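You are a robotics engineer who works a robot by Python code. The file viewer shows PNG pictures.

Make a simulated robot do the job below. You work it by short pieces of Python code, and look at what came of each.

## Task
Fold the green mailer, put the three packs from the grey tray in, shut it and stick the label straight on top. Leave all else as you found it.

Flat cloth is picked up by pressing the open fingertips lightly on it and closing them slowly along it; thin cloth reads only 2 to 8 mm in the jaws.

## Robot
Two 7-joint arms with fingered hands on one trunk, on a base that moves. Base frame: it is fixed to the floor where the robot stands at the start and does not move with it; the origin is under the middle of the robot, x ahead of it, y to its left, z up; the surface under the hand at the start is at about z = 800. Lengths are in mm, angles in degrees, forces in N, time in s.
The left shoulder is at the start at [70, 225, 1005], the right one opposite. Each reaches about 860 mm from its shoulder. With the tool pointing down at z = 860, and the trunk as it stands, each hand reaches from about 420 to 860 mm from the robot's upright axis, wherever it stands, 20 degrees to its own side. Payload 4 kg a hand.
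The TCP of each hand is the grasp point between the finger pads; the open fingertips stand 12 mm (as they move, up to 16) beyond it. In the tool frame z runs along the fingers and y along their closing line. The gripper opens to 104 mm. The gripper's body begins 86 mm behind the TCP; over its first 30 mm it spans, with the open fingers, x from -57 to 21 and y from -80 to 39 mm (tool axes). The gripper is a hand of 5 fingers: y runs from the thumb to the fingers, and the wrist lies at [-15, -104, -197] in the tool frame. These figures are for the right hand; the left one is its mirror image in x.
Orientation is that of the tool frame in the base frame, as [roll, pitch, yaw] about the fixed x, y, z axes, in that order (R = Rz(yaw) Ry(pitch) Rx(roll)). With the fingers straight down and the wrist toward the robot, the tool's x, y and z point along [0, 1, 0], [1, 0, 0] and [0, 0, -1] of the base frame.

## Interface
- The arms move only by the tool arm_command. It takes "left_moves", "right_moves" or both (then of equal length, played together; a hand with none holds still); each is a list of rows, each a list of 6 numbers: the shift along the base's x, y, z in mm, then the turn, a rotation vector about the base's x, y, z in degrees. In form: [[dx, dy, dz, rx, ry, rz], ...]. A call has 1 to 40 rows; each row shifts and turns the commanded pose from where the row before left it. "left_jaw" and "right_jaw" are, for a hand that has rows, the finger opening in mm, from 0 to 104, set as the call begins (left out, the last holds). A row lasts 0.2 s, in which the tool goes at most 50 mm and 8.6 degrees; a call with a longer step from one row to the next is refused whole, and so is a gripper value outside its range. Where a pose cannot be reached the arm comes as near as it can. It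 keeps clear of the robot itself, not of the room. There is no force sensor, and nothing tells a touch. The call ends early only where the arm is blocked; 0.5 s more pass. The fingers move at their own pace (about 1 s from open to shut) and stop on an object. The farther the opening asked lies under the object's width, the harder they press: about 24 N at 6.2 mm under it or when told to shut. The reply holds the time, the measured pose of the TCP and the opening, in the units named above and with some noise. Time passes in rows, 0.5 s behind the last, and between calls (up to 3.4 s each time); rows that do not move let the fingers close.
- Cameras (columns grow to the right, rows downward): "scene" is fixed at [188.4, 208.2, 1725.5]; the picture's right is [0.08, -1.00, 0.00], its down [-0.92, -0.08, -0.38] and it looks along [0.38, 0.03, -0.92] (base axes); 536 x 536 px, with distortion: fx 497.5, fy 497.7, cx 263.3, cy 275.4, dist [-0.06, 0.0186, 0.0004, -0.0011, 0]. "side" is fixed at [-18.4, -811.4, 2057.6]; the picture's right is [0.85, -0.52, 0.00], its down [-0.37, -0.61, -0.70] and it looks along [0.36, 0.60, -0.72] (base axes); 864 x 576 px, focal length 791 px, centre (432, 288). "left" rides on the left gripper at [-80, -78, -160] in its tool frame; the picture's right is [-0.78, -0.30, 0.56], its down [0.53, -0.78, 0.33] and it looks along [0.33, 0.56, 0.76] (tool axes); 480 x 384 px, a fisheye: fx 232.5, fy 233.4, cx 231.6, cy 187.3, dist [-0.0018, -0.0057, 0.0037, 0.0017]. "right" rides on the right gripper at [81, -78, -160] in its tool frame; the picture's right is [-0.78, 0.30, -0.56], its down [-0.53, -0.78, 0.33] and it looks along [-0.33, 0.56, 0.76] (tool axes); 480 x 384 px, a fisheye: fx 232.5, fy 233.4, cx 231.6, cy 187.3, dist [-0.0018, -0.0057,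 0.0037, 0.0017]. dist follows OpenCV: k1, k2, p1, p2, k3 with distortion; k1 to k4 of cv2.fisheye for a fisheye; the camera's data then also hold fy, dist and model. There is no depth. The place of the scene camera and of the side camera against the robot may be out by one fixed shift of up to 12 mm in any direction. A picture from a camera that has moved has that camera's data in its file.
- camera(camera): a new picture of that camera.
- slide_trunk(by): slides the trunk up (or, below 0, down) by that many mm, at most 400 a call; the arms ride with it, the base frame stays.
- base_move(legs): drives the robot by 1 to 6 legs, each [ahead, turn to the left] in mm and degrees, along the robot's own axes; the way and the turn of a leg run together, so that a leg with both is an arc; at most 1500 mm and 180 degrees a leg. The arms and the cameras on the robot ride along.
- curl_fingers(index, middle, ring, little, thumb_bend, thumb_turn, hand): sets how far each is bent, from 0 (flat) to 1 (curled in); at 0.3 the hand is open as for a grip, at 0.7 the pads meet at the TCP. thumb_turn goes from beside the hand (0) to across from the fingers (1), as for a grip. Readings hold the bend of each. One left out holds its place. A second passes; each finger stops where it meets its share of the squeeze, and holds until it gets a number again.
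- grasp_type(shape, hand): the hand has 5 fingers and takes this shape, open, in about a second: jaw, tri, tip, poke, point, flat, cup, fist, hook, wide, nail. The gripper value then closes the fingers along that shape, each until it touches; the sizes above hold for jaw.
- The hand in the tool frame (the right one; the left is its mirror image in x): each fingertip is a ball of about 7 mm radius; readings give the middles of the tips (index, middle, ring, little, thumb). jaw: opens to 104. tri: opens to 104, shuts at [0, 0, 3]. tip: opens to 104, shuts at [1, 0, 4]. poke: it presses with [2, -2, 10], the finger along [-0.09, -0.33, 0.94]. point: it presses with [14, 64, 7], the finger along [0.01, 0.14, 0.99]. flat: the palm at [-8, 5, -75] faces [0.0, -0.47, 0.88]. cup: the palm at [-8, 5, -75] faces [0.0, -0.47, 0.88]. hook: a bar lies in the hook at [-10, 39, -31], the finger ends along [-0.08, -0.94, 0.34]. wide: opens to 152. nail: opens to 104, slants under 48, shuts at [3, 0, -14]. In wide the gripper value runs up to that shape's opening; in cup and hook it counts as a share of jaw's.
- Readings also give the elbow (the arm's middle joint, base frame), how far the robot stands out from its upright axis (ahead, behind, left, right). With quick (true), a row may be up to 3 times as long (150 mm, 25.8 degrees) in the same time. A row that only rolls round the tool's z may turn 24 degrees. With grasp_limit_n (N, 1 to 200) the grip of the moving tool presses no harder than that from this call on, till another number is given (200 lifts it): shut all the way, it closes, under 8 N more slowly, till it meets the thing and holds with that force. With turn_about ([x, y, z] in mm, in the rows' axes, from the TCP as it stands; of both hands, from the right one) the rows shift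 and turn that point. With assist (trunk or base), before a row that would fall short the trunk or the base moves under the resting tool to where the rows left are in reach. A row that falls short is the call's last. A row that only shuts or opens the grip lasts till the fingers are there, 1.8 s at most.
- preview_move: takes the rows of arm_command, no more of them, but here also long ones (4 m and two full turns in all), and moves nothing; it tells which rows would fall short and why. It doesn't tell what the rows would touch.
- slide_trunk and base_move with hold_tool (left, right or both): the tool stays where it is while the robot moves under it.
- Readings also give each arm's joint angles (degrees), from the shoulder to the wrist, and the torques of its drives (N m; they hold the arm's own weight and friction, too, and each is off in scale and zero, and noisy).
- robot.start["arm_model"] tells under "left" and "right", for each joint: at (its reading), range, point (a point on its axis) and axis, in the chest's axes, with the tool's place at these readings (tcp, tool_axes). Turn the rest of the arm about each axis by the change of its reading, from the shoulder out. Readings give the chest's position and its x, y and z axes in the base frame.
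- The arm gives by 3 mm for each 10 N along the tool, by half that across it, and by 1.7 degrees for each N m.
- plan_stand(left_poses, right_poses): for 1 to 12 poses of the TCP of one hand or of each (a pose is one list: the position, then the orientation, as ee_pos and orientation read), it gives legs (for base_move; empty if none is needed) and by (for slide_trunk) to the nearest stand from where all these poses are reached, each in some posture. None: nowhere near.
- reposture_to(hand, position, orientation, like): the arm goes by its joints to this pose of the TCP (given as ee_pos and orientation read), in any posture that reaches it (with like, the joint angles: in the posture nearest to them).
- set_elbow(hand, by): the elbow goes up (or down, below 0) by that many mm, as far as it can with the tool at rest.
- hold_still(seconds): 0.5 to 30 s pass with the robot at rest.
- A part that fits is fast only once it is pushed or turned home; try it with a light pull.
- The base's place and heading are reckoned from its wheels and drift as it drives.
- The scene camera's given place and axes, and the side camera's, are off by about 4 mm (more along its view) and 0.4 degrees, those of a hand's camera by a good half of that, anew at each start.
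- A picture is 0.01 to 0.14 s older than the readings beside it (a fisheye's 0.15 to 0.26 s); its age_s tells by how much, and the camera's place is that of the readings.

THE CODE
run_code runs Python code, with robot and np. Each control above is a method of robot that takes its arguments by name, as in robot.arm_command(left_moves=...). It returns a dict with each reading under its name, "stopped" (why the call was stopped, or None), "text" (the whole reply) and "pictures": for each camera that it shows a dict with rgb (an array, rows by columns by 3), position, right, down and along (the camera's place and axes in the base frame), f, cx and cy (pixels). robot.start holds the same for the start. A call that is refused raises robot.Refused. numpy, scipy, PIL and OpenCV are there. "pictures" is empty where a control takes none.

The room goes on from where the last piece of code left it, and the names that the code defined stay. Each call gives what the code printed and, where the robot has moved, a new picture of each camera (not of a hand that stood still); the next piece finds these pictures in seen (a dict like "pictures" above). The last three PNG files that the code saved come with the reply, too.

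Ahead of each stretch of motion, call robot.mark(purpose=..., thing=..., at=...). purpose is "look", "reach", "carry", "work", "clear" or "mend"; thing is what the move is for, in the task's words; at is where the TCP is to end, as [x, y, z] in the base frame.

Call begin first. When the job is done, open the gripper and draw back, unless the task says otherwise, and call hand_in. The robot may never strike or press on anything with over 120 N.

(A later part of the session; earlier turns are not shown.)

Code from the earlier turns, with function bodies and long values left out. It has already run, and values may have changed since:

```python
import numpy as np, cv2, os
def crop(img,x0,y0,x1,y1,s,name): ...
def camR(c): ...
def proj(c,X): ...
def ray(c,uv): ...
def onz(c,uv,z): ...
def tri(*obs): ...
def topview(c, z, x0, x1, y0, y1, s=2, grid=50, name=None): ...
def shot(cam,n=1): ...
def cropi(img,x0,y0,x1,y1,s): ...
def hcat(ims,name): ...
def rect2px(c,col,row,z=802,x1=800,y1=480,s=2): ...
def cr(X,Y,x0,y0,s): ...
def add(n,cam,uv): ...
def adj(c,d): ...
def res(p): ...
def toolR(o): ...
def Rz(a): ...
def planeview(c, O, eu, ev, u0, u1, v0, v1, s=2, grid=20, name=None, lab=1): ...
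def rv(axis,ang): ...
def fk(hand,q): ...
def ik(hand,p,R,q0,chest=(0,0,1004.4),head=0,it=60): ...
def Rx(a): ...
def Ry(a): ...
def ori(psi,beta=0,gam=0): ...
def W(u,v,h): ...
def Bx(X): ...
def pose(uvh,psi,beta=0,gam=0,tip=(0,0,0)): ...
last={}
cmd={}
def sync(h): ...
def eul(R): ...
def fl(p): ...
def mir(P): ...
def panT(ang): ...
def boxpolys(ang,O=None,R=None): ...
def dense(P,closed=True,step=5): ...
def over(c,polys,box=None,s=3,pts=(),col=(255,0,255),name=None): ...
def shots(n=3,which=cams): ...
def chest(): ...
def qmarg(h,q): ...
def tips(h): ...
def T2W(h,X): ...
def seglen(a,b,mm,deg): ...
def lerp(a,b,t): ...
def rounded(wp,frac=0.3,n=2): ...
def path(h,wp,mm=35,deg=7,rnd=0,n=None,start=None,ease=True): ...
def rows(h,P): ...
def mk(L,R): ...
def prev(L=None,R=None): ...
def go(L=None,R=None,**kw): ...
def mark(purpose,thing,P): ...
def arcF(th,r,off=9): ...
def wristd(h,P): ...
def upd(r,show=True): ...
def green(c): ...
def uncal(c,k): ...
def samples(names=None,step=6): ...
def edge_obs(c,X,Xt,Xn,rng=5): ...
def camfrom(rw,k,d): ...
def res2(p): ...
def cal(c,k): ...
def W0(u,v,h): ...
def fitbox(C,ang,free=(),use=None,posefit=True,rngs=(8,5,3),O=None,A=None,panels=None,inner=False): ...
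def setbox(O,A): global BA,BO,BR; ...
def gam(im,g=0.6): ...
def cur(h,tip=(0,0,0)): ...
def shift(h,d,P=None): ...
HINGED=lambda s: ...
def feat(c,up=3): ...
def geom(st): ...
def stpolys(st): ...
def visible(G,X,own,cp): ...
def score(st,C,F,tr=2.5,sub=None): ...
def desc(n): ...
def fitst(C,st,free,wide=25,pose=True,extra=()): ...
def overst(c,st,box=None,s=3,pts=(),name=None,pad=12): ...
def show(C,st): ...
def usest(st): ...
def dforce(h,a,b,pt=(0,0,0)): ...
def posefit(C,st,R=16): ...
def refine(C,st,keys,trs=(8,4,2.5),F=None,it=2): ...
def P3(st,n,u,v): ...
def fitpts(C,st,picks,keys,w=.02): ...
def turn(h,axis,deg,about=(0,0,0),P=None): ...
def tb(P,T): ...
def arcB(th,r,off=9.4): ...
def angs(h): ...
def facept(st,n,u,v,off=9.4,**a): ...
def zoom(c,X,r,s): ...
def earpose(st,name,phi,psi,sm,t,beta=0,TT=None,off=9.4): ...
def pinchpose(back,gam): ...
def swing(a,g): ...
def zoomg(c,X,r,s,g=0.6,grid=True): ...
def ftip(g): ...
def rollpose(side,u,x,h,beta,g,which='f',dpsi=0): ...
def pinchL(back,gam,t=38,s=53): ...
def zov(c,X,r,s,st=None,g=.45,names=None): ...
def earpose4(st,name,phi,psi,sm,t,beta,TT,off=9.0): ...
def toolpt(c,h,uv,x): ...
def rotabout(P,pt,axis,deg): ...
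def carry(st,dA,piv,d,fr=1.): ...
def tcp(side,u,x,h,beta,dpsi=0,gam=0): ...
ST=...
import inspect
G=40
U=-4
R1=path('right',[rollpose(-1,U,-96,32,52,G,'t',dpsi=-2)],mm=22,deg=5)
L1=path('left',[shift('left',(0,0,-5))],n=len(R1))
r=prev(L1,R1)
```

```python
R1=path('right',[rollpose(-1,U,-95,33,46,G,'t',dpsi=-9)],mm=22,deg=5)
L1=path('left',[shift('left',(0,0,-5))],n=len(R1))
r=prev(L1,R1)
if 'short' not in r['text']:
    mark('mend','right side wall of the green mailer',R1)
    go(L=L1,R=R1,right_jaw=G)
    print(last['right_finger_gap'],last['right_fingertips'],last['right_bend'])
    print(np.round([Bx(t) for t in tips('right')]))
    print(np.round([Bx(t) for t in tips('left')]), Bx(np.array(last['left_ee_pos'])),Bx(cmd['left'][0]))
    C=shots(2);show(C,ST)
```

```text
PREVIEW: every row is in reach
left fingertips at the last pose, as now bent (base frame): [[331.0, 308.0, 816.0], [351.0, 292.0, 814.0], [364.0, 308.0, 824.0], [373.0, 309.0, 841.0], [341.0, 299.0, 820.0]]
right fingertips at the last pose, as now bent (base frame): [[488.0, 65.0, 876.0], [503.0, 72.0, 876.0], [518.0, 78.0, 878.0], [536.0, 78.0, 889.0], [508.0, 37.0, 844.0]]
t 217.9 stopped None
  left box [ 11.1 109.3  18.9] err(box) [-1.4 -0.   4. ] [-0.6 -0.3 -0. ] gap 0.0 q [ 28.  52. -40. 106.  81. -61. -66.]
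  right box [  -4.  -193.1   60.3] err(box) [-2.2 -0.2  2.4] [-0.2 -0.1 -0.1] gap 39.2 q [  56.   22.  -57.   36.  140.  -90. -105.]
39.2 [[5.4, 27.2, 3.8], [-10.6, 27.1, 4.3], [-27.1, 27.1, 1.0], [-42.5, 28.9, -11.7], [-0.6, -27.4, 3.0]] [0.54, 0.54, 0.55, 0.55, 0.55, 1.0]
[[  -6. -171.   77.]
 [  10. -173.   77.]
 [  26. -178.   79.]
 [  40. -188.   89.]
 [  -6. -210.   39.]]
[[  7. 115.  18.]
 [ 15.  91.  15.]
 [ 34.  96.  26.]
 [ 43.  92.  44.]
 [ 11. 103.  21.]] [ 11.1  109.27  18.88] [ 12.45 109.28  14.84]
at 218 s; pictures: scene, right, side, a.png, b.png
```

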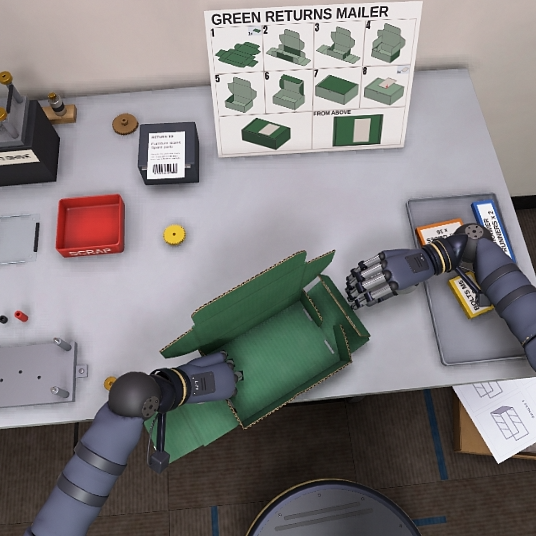

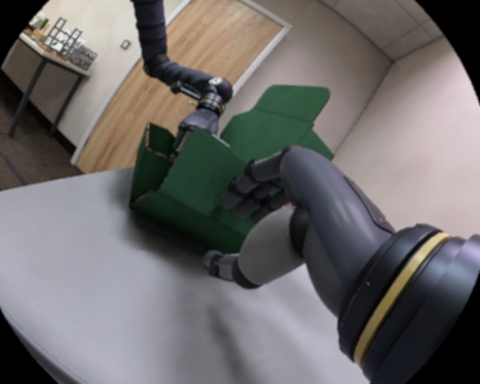

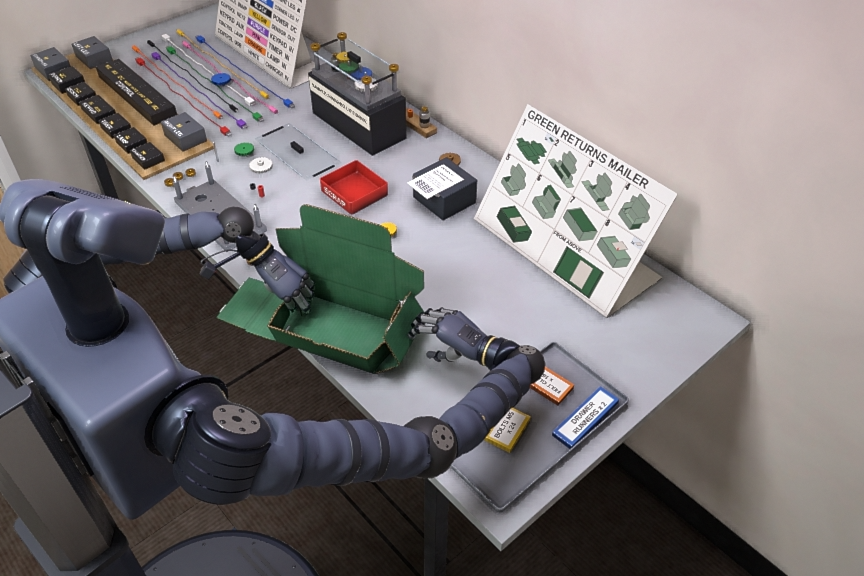

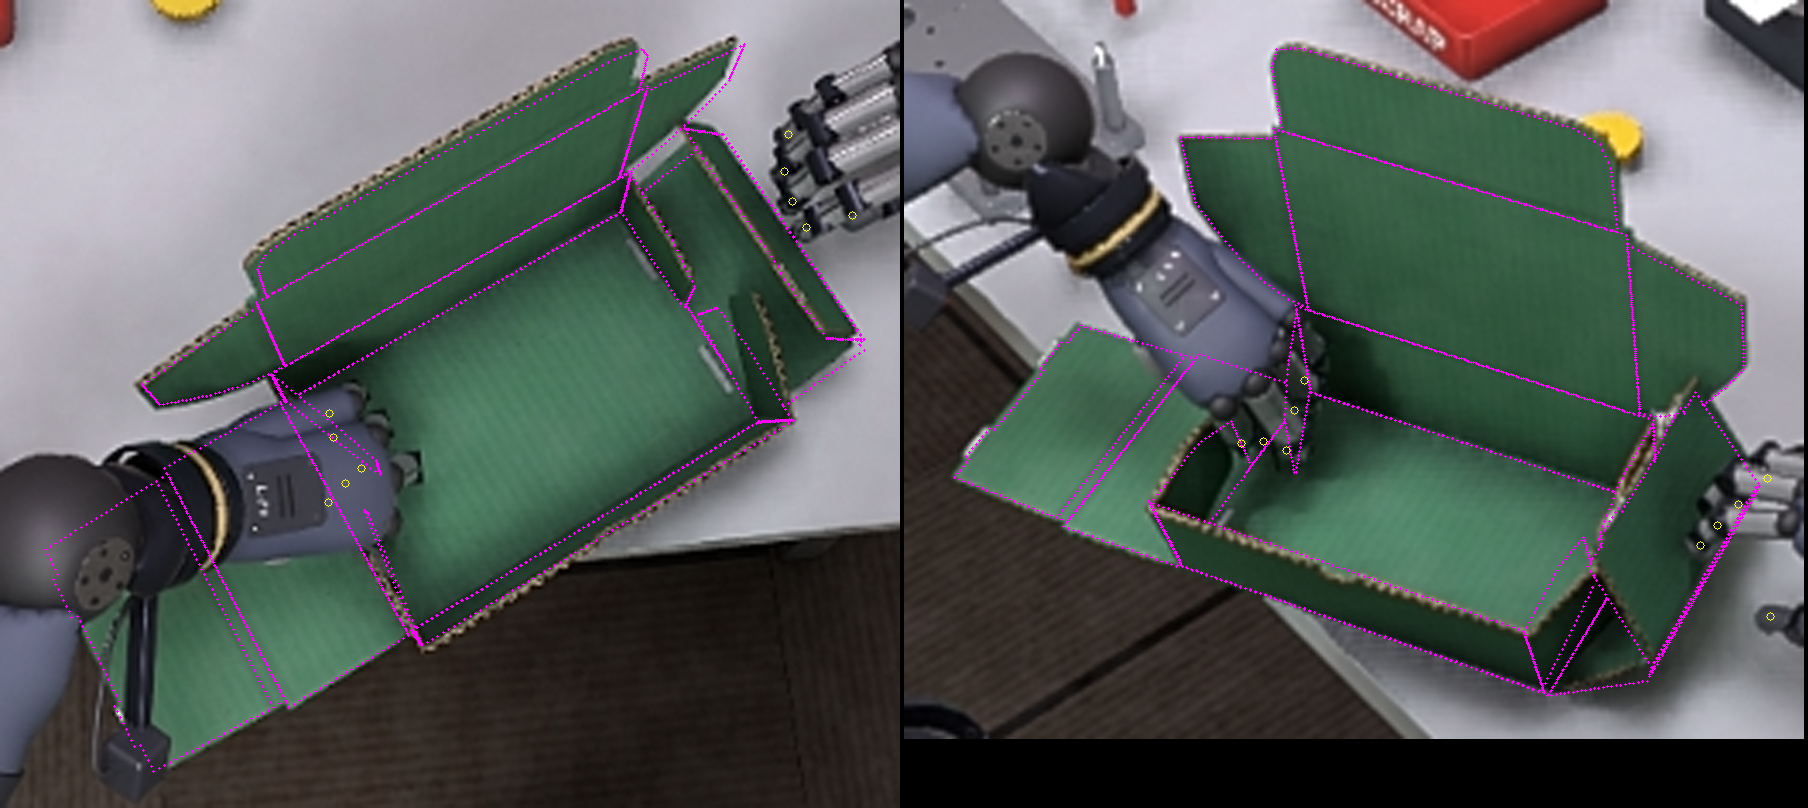

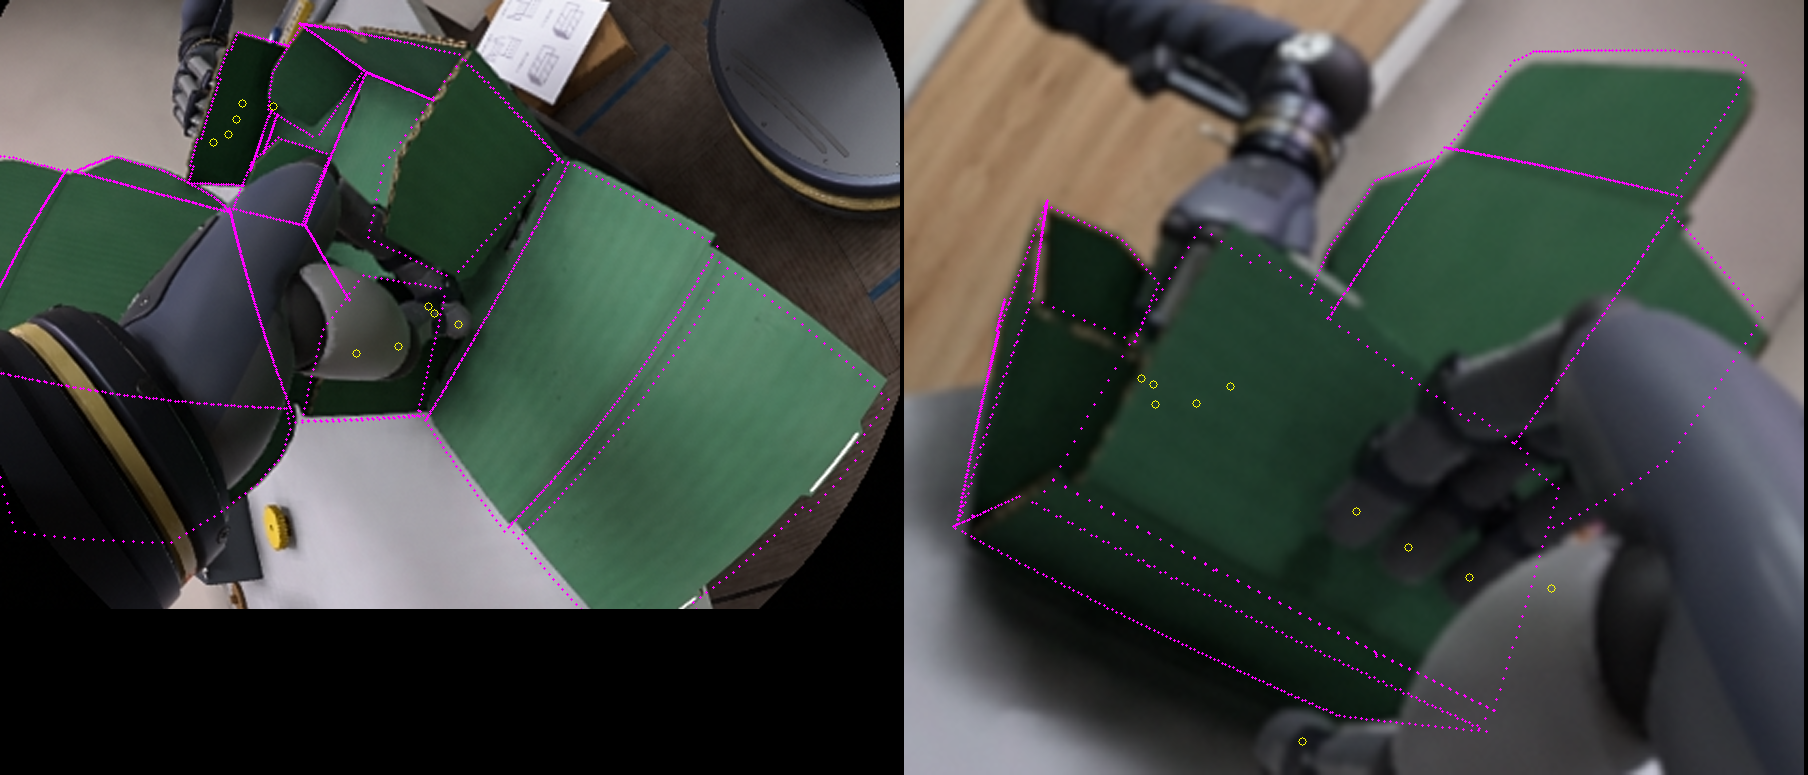

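```python
wp=[rollpose(-1,U,x,h,b,G,'t',dpsi=dp) for x,h,b,dp in [(-58,31,48,-7),(-35,40,45,-5),(-20,47,40,-3),(-6,50,29,-2)]]
R2=path('right',wp,mm=16,deg=5,rnd=.25)
r=prev(None,R2)
if 'short' not in r['text']:
    mark('work','right side wall of the green mailer',R2)
    go(R=R2)
    print(last['right_finger_gap'],last['right_fingertips'],last['right_bend'])
    print(np.round([Bx(t) for t in tips('right')]))
    C=shots(2);st={**ST,'outR':88,'topR':50,'inR':50};show(C,st)
```

```text
PREVIEW: every row is in reach
right fingertips at the last pose, as now bent (base frame): [[426.0, 145.0, 883.0], [440.0, 154.0, 883.0], [454.0, 162.0, 885.0], [470.0, 167.0, 898.0], [458.0, 108.0, 857.0]]
t 220.2 stopped None
  left box [ 10.2 108.5  17.9] err(box) [-2.3 -0.8  3. ] [-0.3 -0.1 -0.2] gap 0.0 q [ 29.  52. -40. 106.  81. -62. -66.]
  right box [ -4.3 -97.1  72.3] err(box) [-1.1 -0.1  2.5] [ 0.2 -0.1 -0.2] gap 40.6 q [ 61.  22. -69.  60. 130. -73. -89.]
40.6 [[6.1, 24.8, 3.3], [-11.2, 27.8, 4.0], [-27.3, 22.7, 0.8], [-43.2, 23.4, -12.0], [-0.6, -27.4, 3.0]] [0.56, 0.54, 0.58, 0.59, 0.54, 1.0]
[[ -10.  -74.   81.]
 [   8.  -71.   82.]
 [  24.  -78.   83.]
 [  39.  -84.   94.]
 [  -5. -120.   56.]]
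at 220 s; pictures: scene, right, side, a.png, b.png
```

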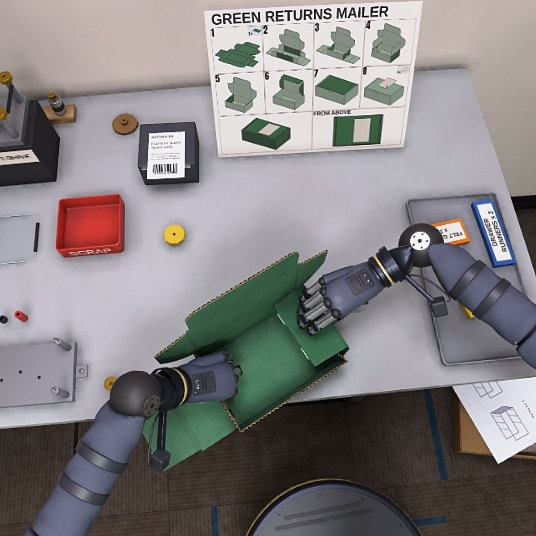

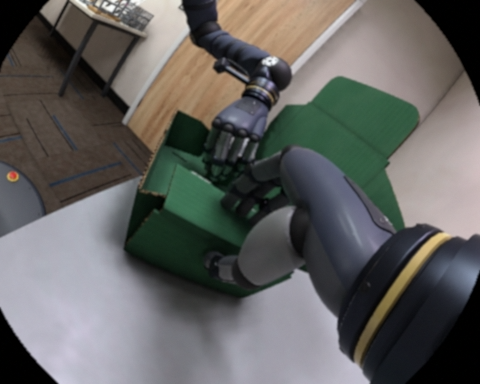

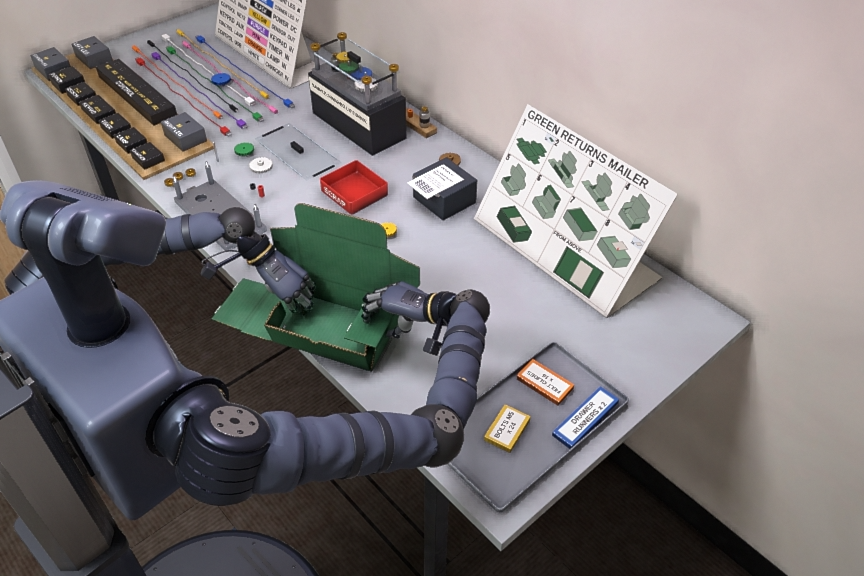

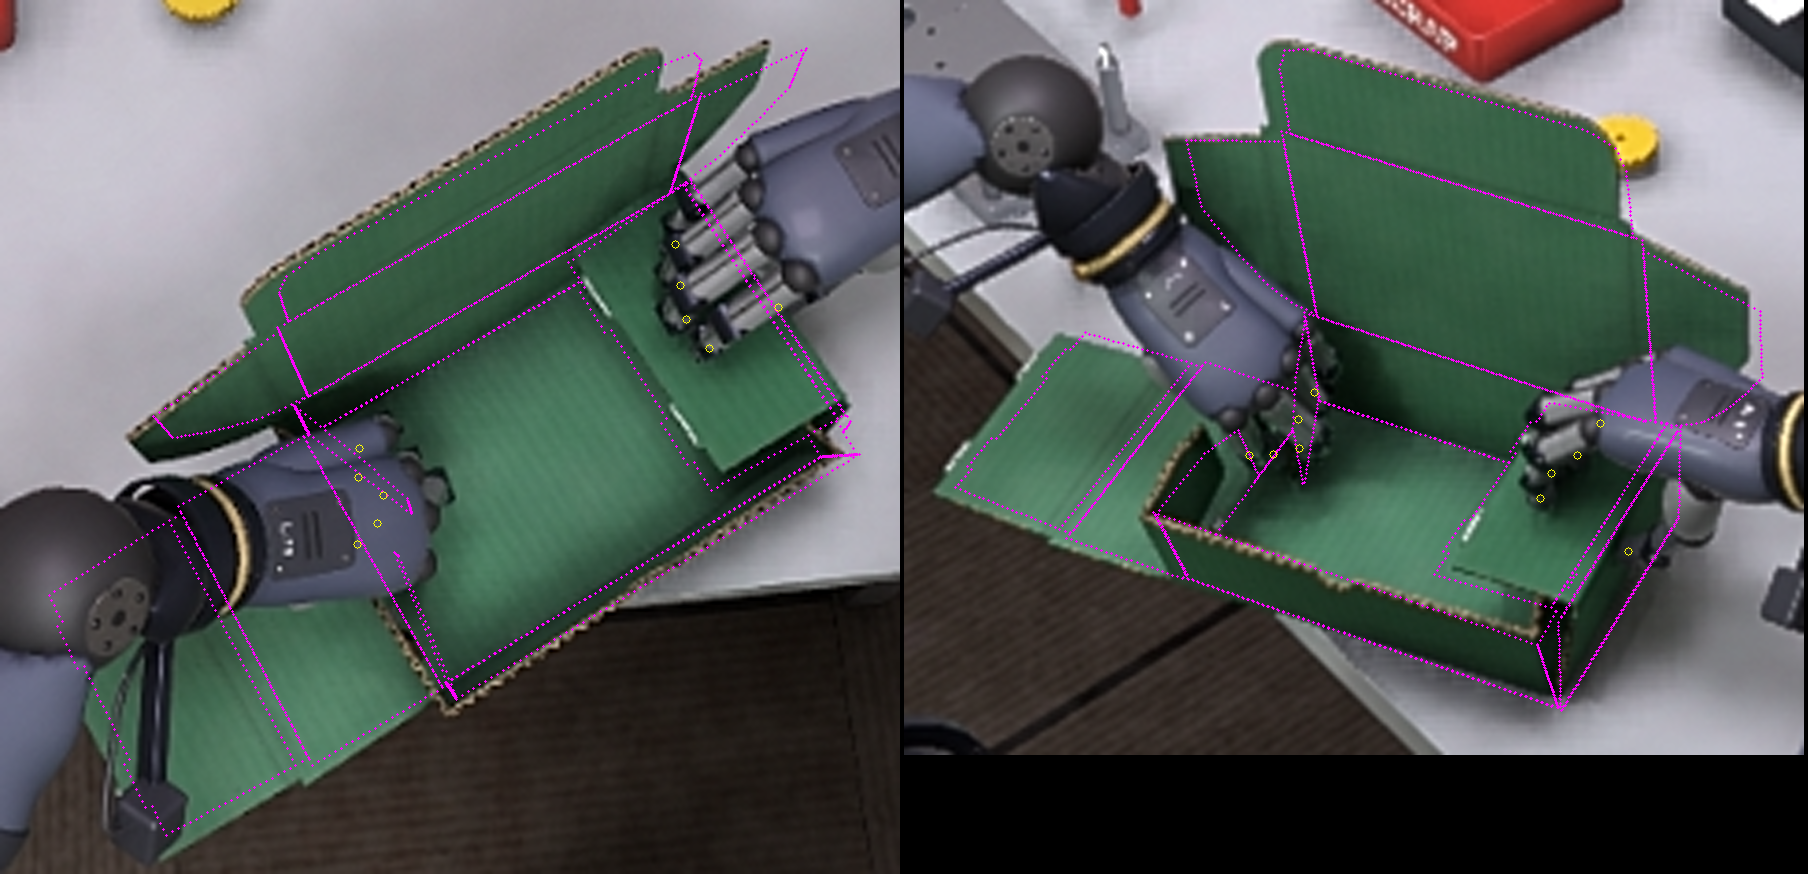

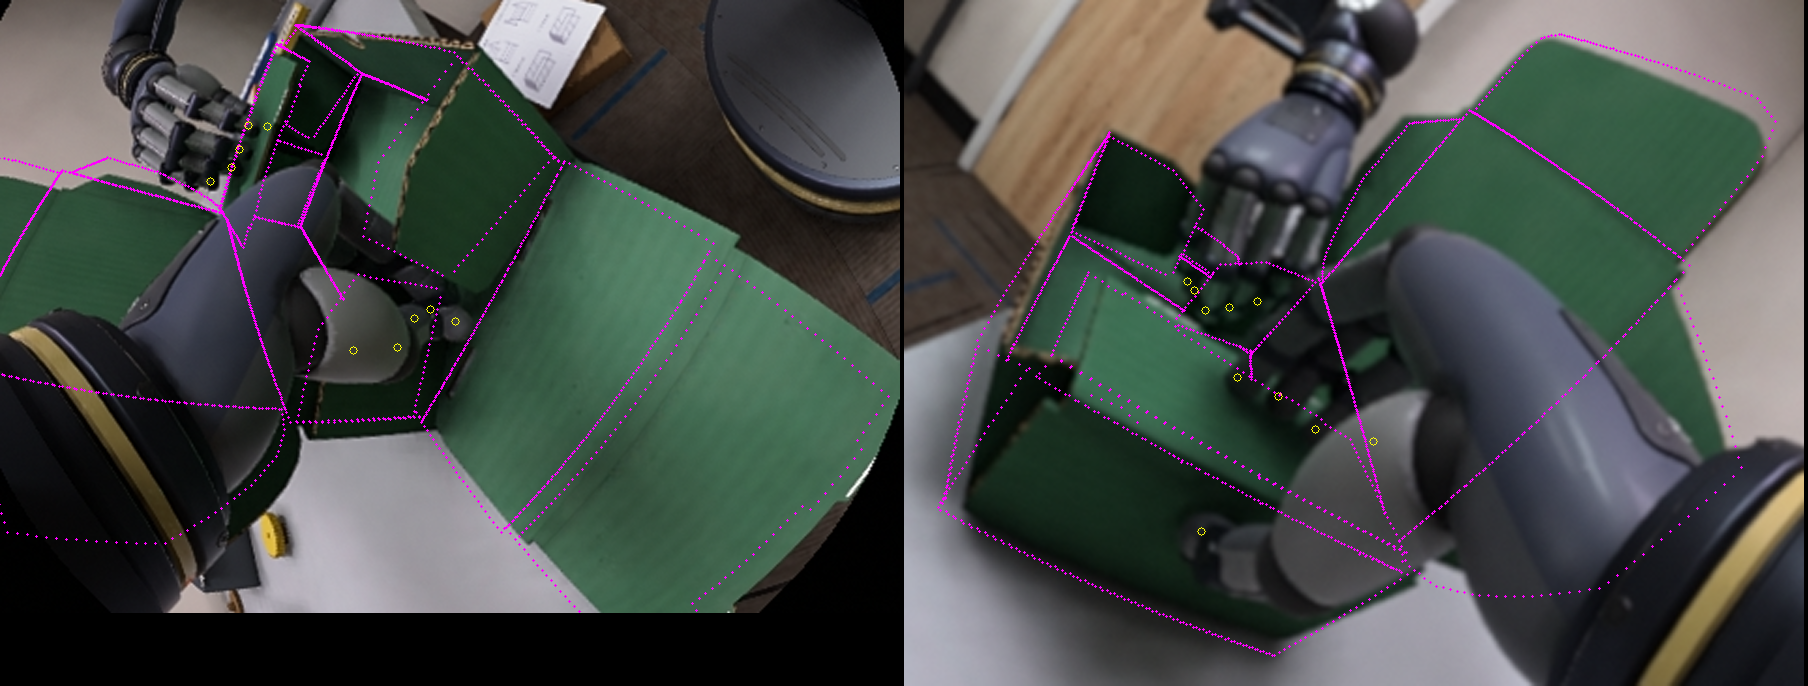

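```python
st={**ST,'outR':80,'topR':50,'inR':50,'efR':80}
st=posefit(C,st)
show(C,st)
hcat([zoomg(C['right'],W(-50,-100,50),70,6),zoomg(C['side'],W(-30,-90,50),50,8)],'c.png')
```

```text
origin 92 149 scale 6
origin 319 289 scale 8
at 220 s; pictures: a.png, b.png, c.png
```

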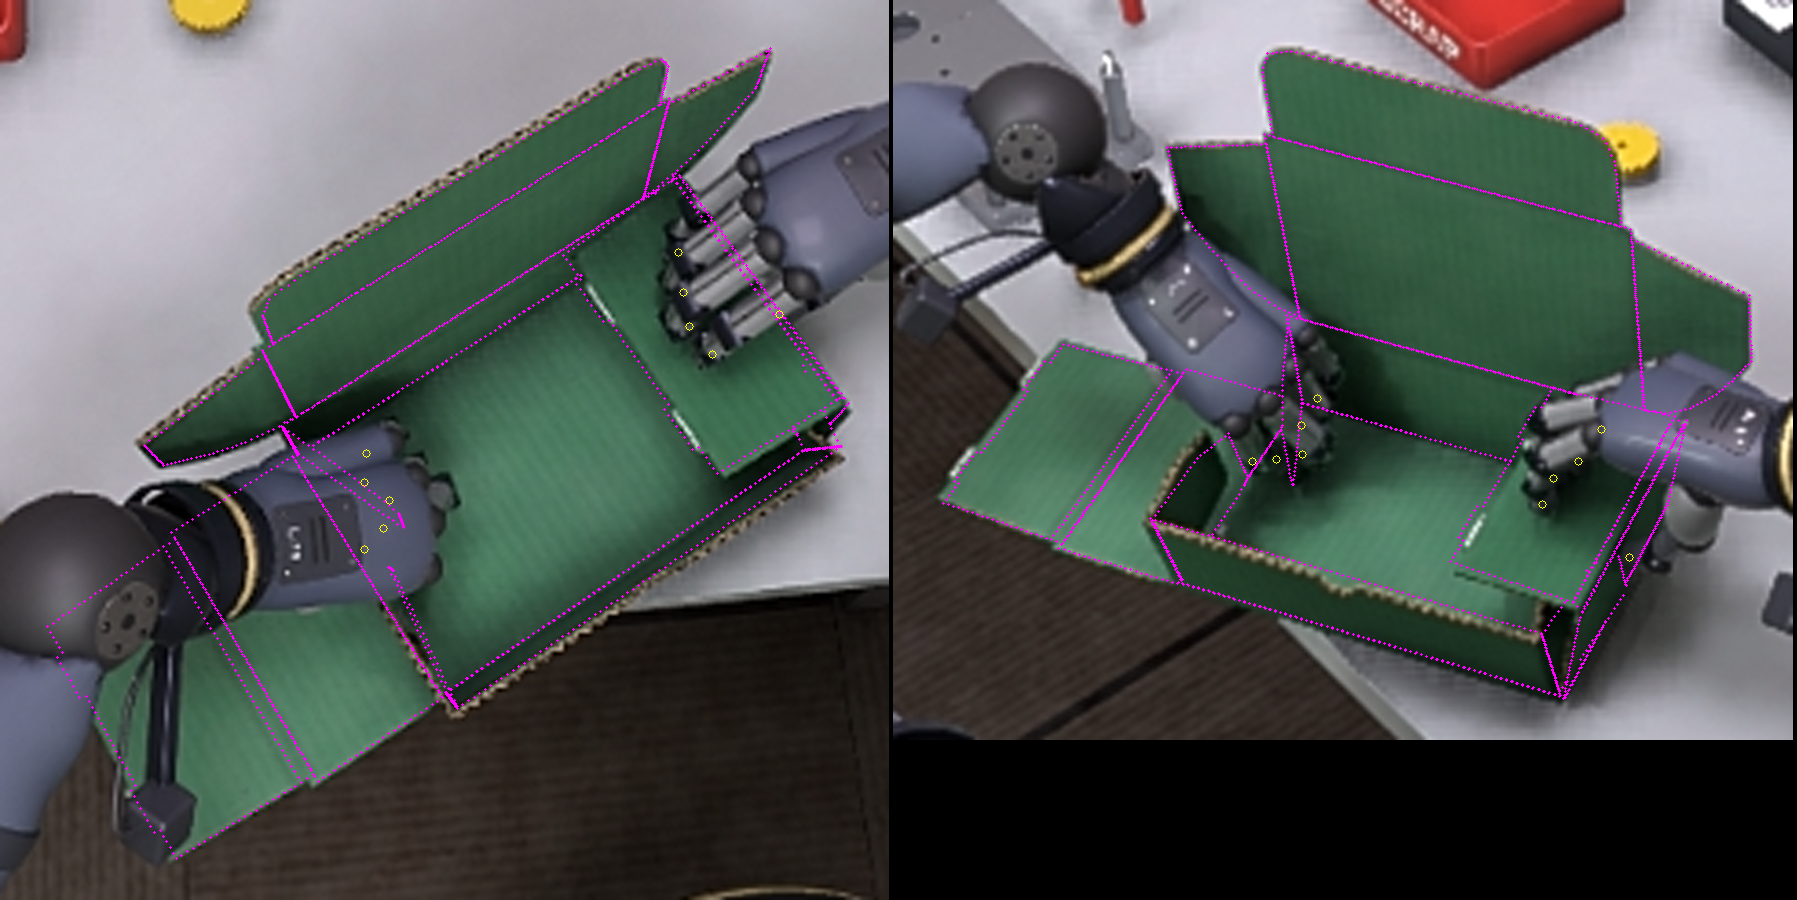

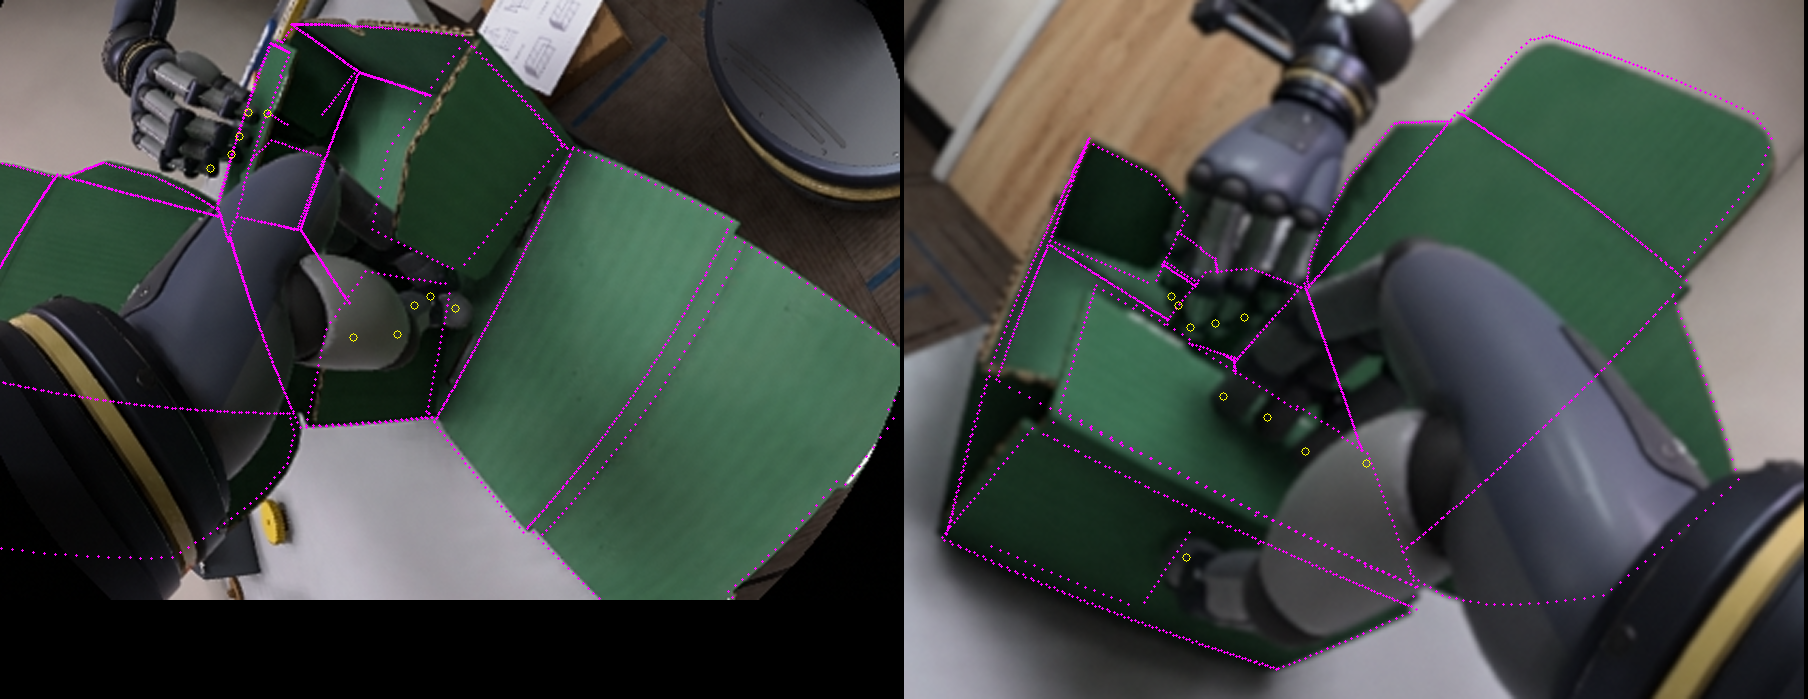

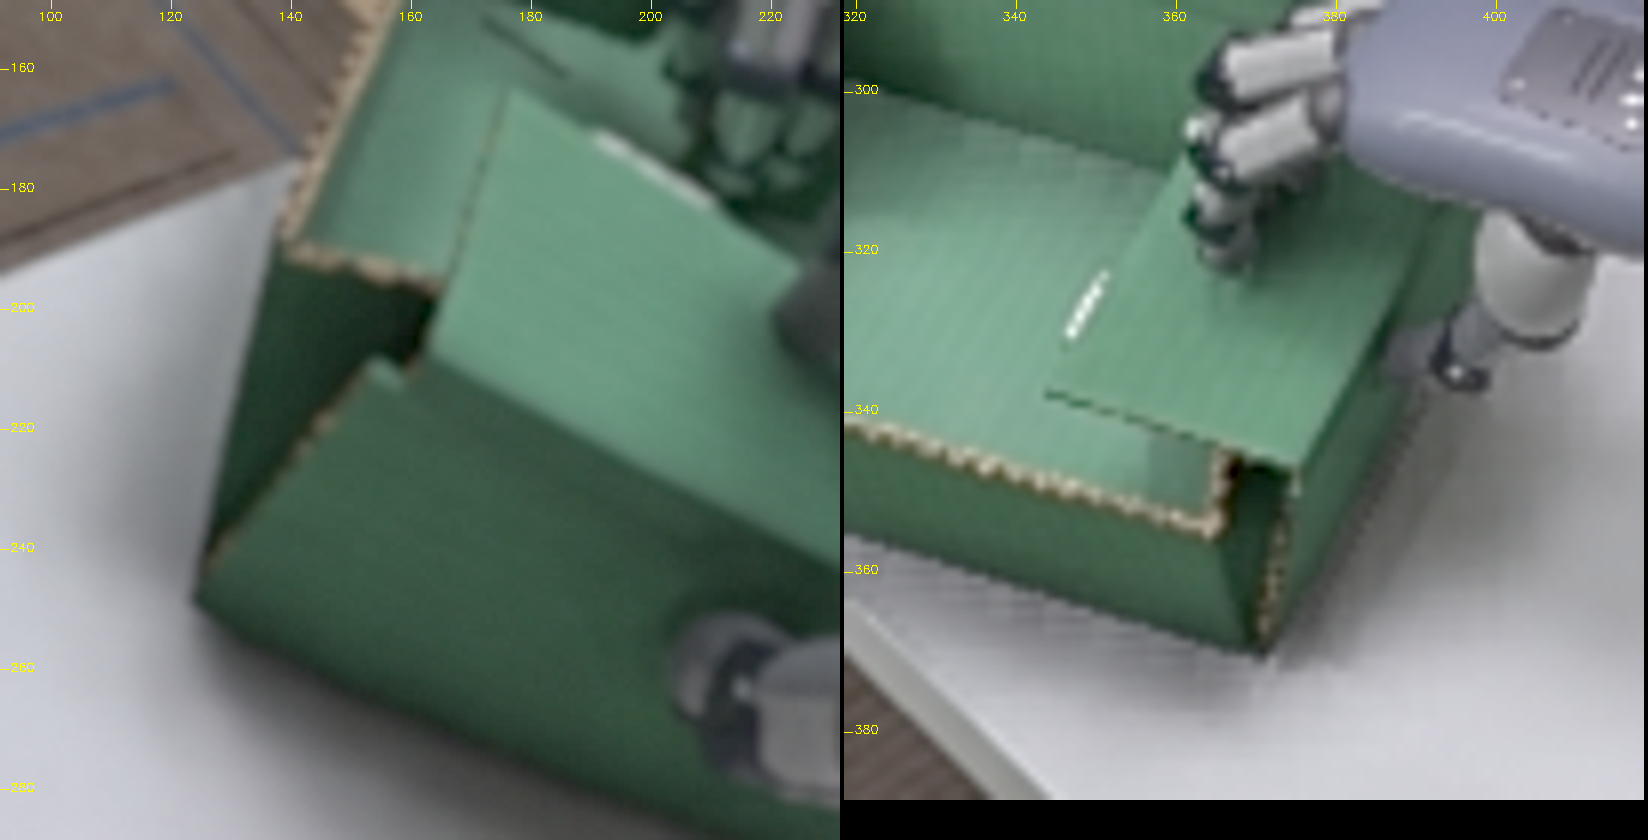

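```python
st={**st,'efL':88,'ebL':122,'efR':86,'front':75}
st=fitst(C,st,['front','back'],wide=6)
ST=st;usest(ST)
print(np.round([Bx(t) for t in tips('right')]));print(np.round([Bx(t) for t in tips('left')]))
print(tb(cmd['right'],[(0,-27.5,3)]),tb(rollpose(-1,U,-6,46,13,G,'t',dpsi=-2),last['right_fingertips']))
```

```text
{'x': 388.7, 'y': 216.9, 'z': 802.4, 'A': 38.2, 'front': 78.5, 'efL': 88.0, 'efR': 86.0, 'pitch': 0.0, 'roll': 0.0, 'back': 91.5, 'lid': 1.5, 'tuck': 0.0, 'outL': 0.0, 'outR': 80.0, 'dustL': 0.0, 'dustR': -2.5, 'ebR': 90.0, 'ebL': 122.0, 'topR': 50.0, 'inR': 50.0} start-frame [-40.8  64.9  -0. ]
[[ -16.  -82.   81.]
 [   2.  -81.   82.]
 [  17.  -88.   83.]
 [  32.  -95.   94.]
 [ -13. -129.   56.]]
[[  9. 105.  17.]
 [ 22.  82.  18.]
 [ 35.  88.  26.]
 [ 43.  80.  42.]
 [ 12.  91.  21.]]
[[ -13. -129.   54.]] [[  -8.  -67.   62.]
 [   9.  -65.   62.]
 [  25.  -71.   64.]
 [  41.  -74.   76.]
 [  -3. -118.   50.]]
at 220 s; pictures: none, as the robot has not moved
```

```python
U=-6
wp=[rollpose(-1,U,x,h,b,G,'t',dpsi=dp) for x,h,b,dp in [(-8,48,22,-3),(-6,44,12,-2),(-6,39,6,-2)]]
R3=path('right',wp,mm=12,deg=5,rnd=.25)
n=len(R3)
L3=path('left',[shift('left',(0,0,-13))],n=3);L3=L3+[L3[-1]]*(n-3)
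R4=[rollpose(-1,U,-6,h,b,g,'t',dpsi=-2) for h,b,g in [(36,4,36),(33,2,31),(30,0,26),(27,0,21),(25,0,17),(24,0,13),(23,0,10)]]
r=prev(L3+[L3[-1]]*len(R4),R3+R4)
if 'short' not in r['text']:
    mark('work','right side wall of the green mailer',R4)
    go(L=L3,R=R3)
    print(last['right_finger_gap']);print(np.round([Bx(t) for t in tips('right')]));print(np.round([Bx(t) for t in tips('left')]))
    C=shots(2);st={**ST,'outR':88,'topR':70,'inR':65};show(C,st)
```

```text
PREVIEW: every row is in reach
left fingertips at the last pose, as now bent (base frame): [[330.0, 308.0, 803.0], [356.0, 297.0, 804.0], [362.0, 310.0, 812.0], [373.0, 309.0, 828.0], [341.0, 298.0, 807.0]]
right fingertips at the last pose, as now bent (base frame): [[429.0, 148.0, 827.0], [441.0, 160.0, 827.0], [457.0, 165.0, 830.0], [469.0, 176.0, 843.0], [465.0, 108.0, 828.0]]
t 221.9 stopped None
  left box [ 12.8 100.4  14.3] err(box) [-1.8  1.1 12.4] [-0.9 -1.1  0.1] gap 0.0 q [ 28.  51. -40. 106.  81. -60. -67.]
  right box [ -7.2 -88.   72.8] err(box) [-2.1  3.  23.6] [ 2.5 -0.9  0.4] gap 42.1 q [ 70.  19. -79.  66. 114. -70. -75.]
42.1
[[ -13.  -61.   74.]
 [   3.  -63.   74.]
 [  21.  -68.   77.]
 [  36.  -68.   89.]
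 [  -8. -119.   65.]]
[[  9. 106.  13.]
 [ 20.  83.  13.]
 [ 36.  90.  23.]
 [ 43.  82.  39.]
 [ 10.  93.  17.]]
at 222 s; pictures: scene, right, left, side, a.png, b.png
```

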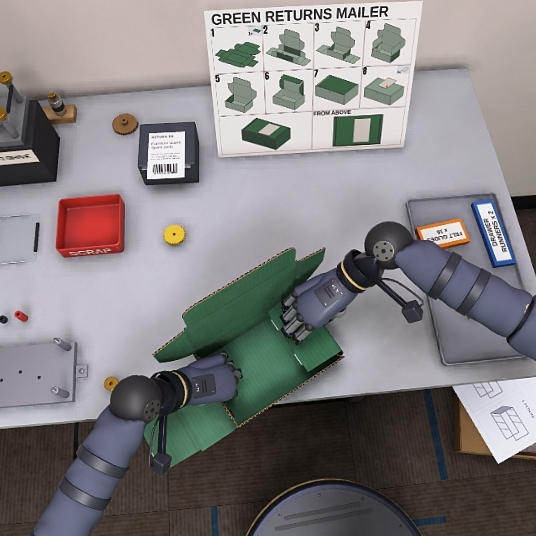

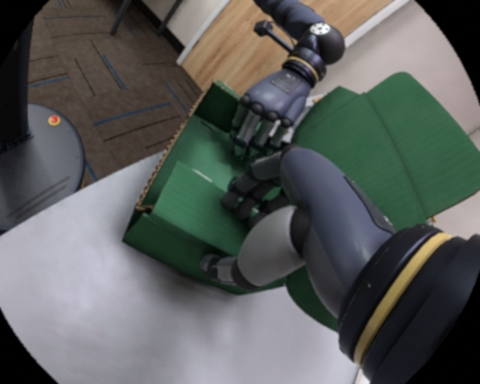

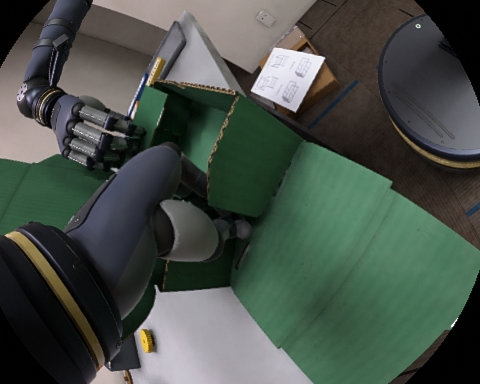

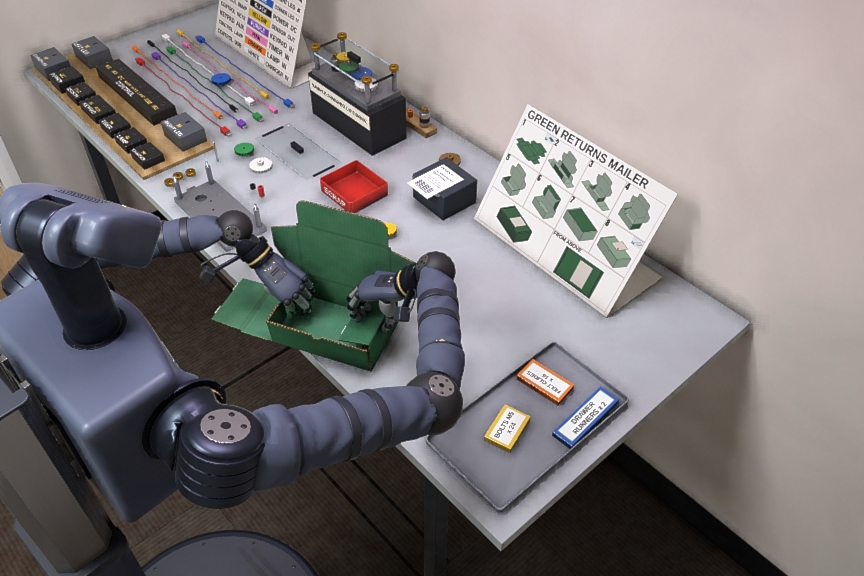

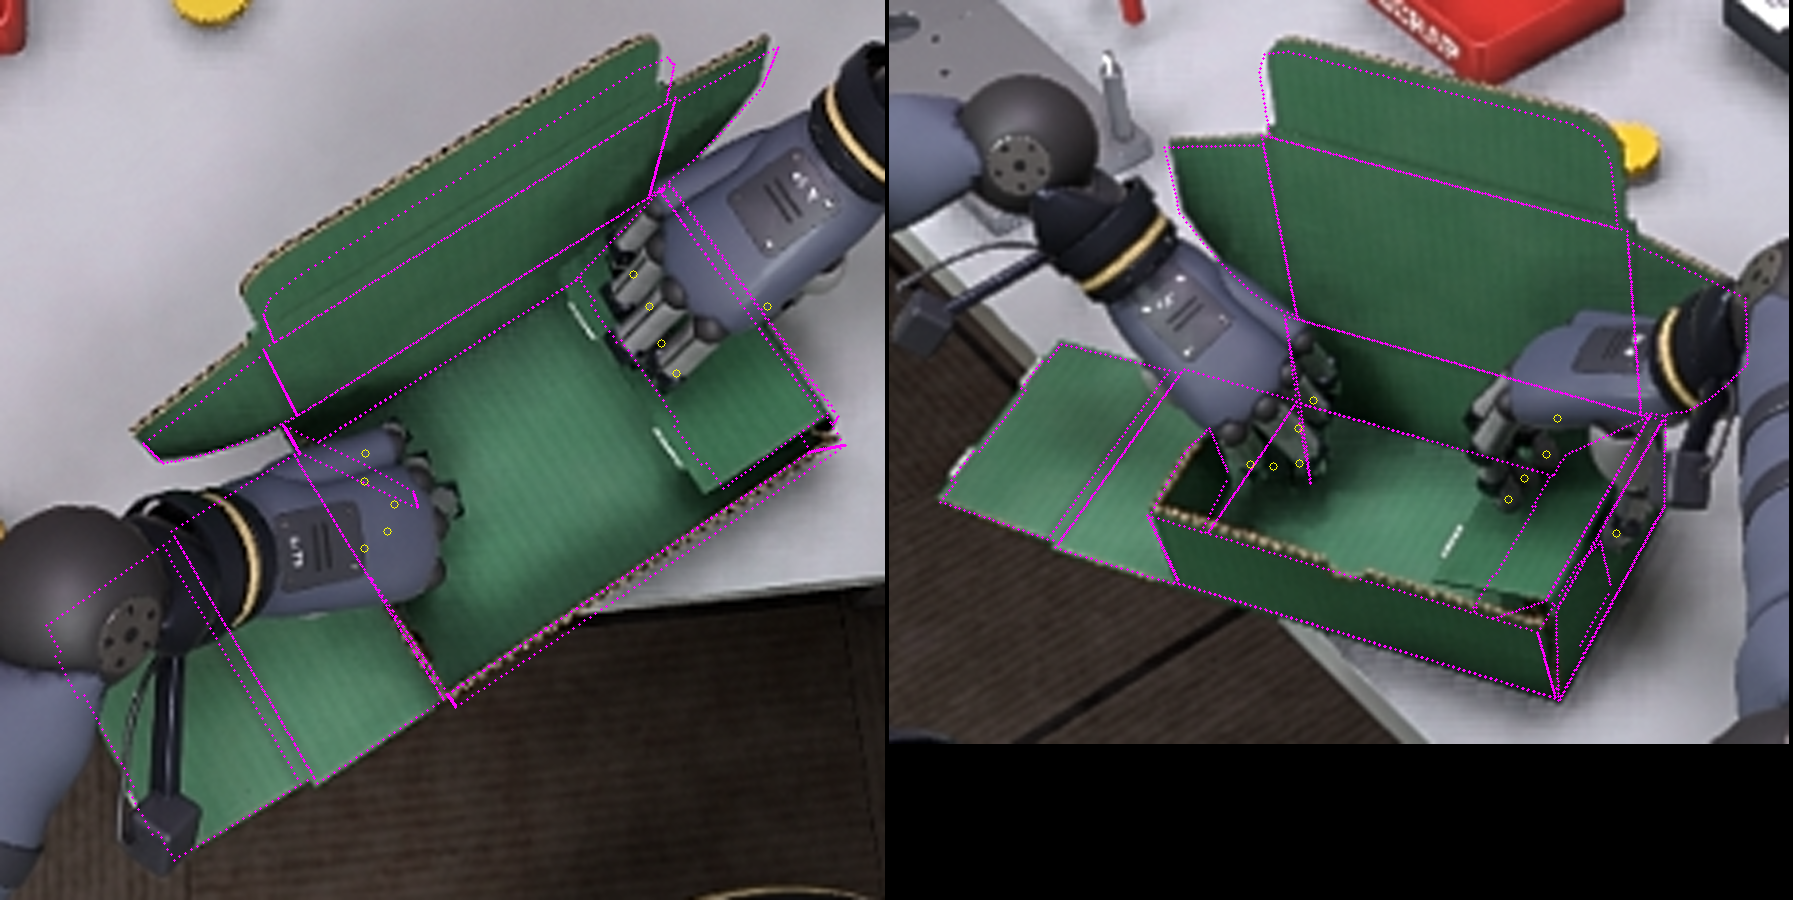

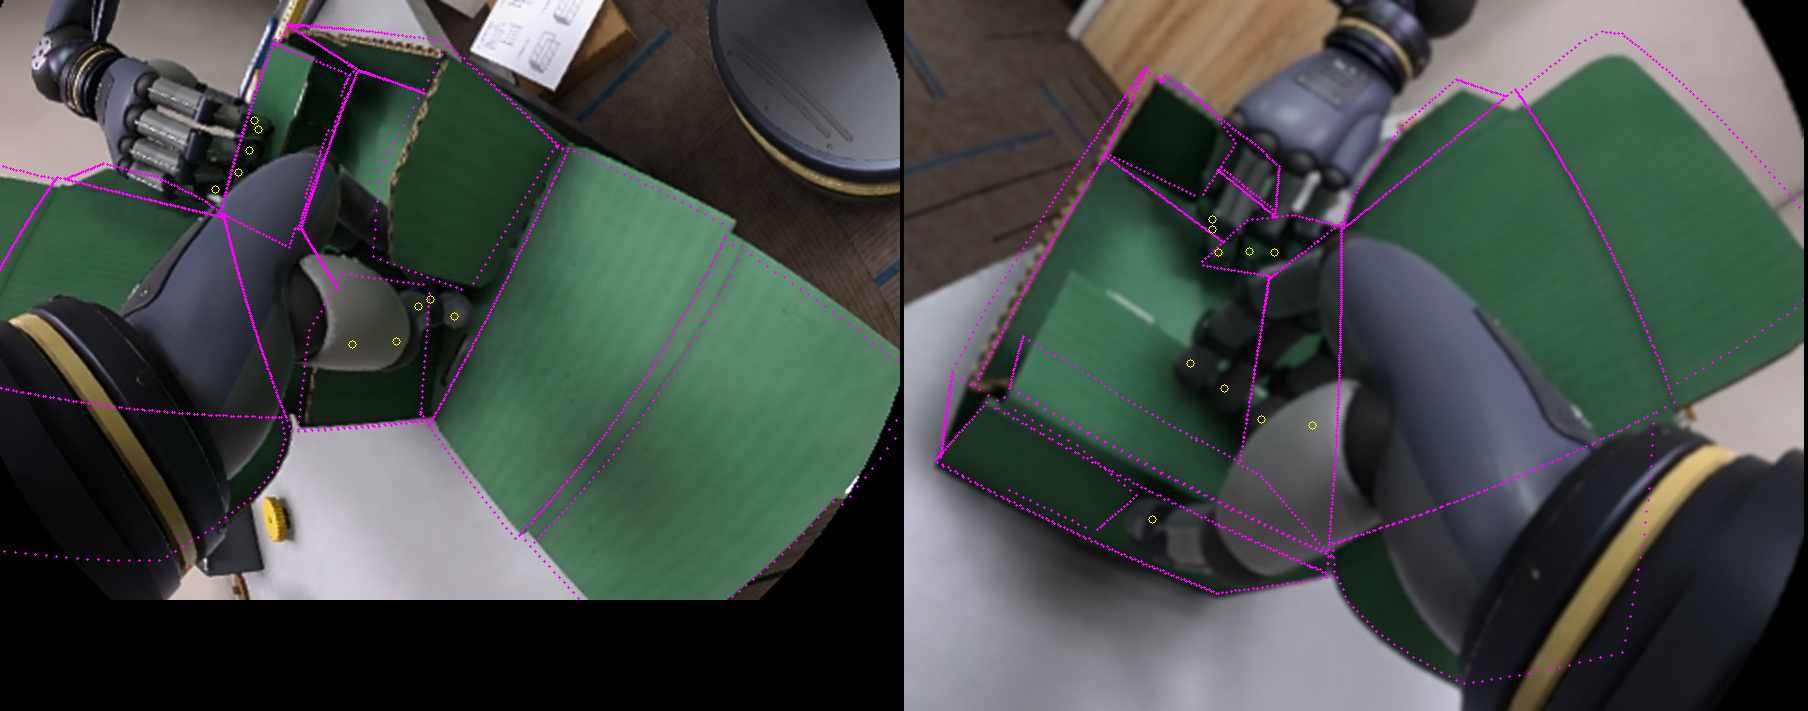

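```python
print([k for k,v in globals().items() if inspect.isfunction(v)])
print(last['right_joint torques'],last['right_joint angles'],last['right_fingertips'],last['right_bend'])
print(last['left_joint torques'])
hcat([zoomg(C['right'],W(-40,-100,60),60,7),zoomg(C['left'],W(-10,-90,60),60,7)],'a.png')
hcat([zoomg(C['scene'],W(0,-90,70),50,8),zoomg(C['side'],W(0,-90,70),50,8)],'b.png')
```

```text
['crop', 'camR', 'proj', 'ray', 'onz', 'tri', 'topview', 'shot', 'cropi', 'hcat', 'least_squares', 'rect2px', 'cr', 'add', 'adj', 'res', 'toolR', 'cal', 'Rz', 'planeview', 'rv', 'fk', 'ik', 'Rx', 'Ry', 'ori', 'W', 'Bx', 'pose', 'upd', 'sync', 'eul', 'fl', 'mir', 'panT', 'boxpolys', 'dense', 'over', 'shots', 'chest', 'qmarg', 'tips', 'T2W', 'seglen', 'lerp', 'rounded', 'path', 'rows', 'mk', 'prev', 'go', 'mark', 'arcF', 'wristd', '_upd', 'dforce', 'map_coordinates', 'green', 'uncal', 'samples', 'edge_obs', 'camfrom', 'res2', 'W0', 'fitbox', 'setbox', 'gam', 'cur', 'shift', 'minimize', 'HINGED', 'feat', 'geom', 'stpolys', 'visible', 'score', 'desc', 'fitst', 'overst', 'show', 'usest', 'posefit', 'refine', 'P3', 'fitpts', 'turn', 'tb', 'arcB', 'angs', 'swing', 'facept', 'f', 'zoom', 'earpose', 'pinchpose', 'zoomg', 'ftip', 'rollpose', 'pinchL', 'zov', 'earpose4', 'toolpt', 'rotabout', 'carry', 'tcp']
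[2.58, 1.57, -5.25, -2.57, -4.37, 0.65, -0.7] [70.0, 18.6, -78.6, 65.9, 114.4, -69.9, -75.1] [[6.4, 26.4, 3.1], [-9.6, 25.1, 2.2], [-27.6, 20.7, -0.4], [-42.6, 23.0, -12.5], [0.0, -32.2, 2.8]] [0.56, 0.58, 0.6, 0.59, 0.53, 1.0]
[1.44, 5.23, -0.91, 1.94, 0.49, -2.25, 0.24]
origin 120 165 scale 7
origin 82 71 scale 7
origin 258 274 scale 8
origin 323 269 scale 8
at 222 s; pictures: a.png, b.png
```

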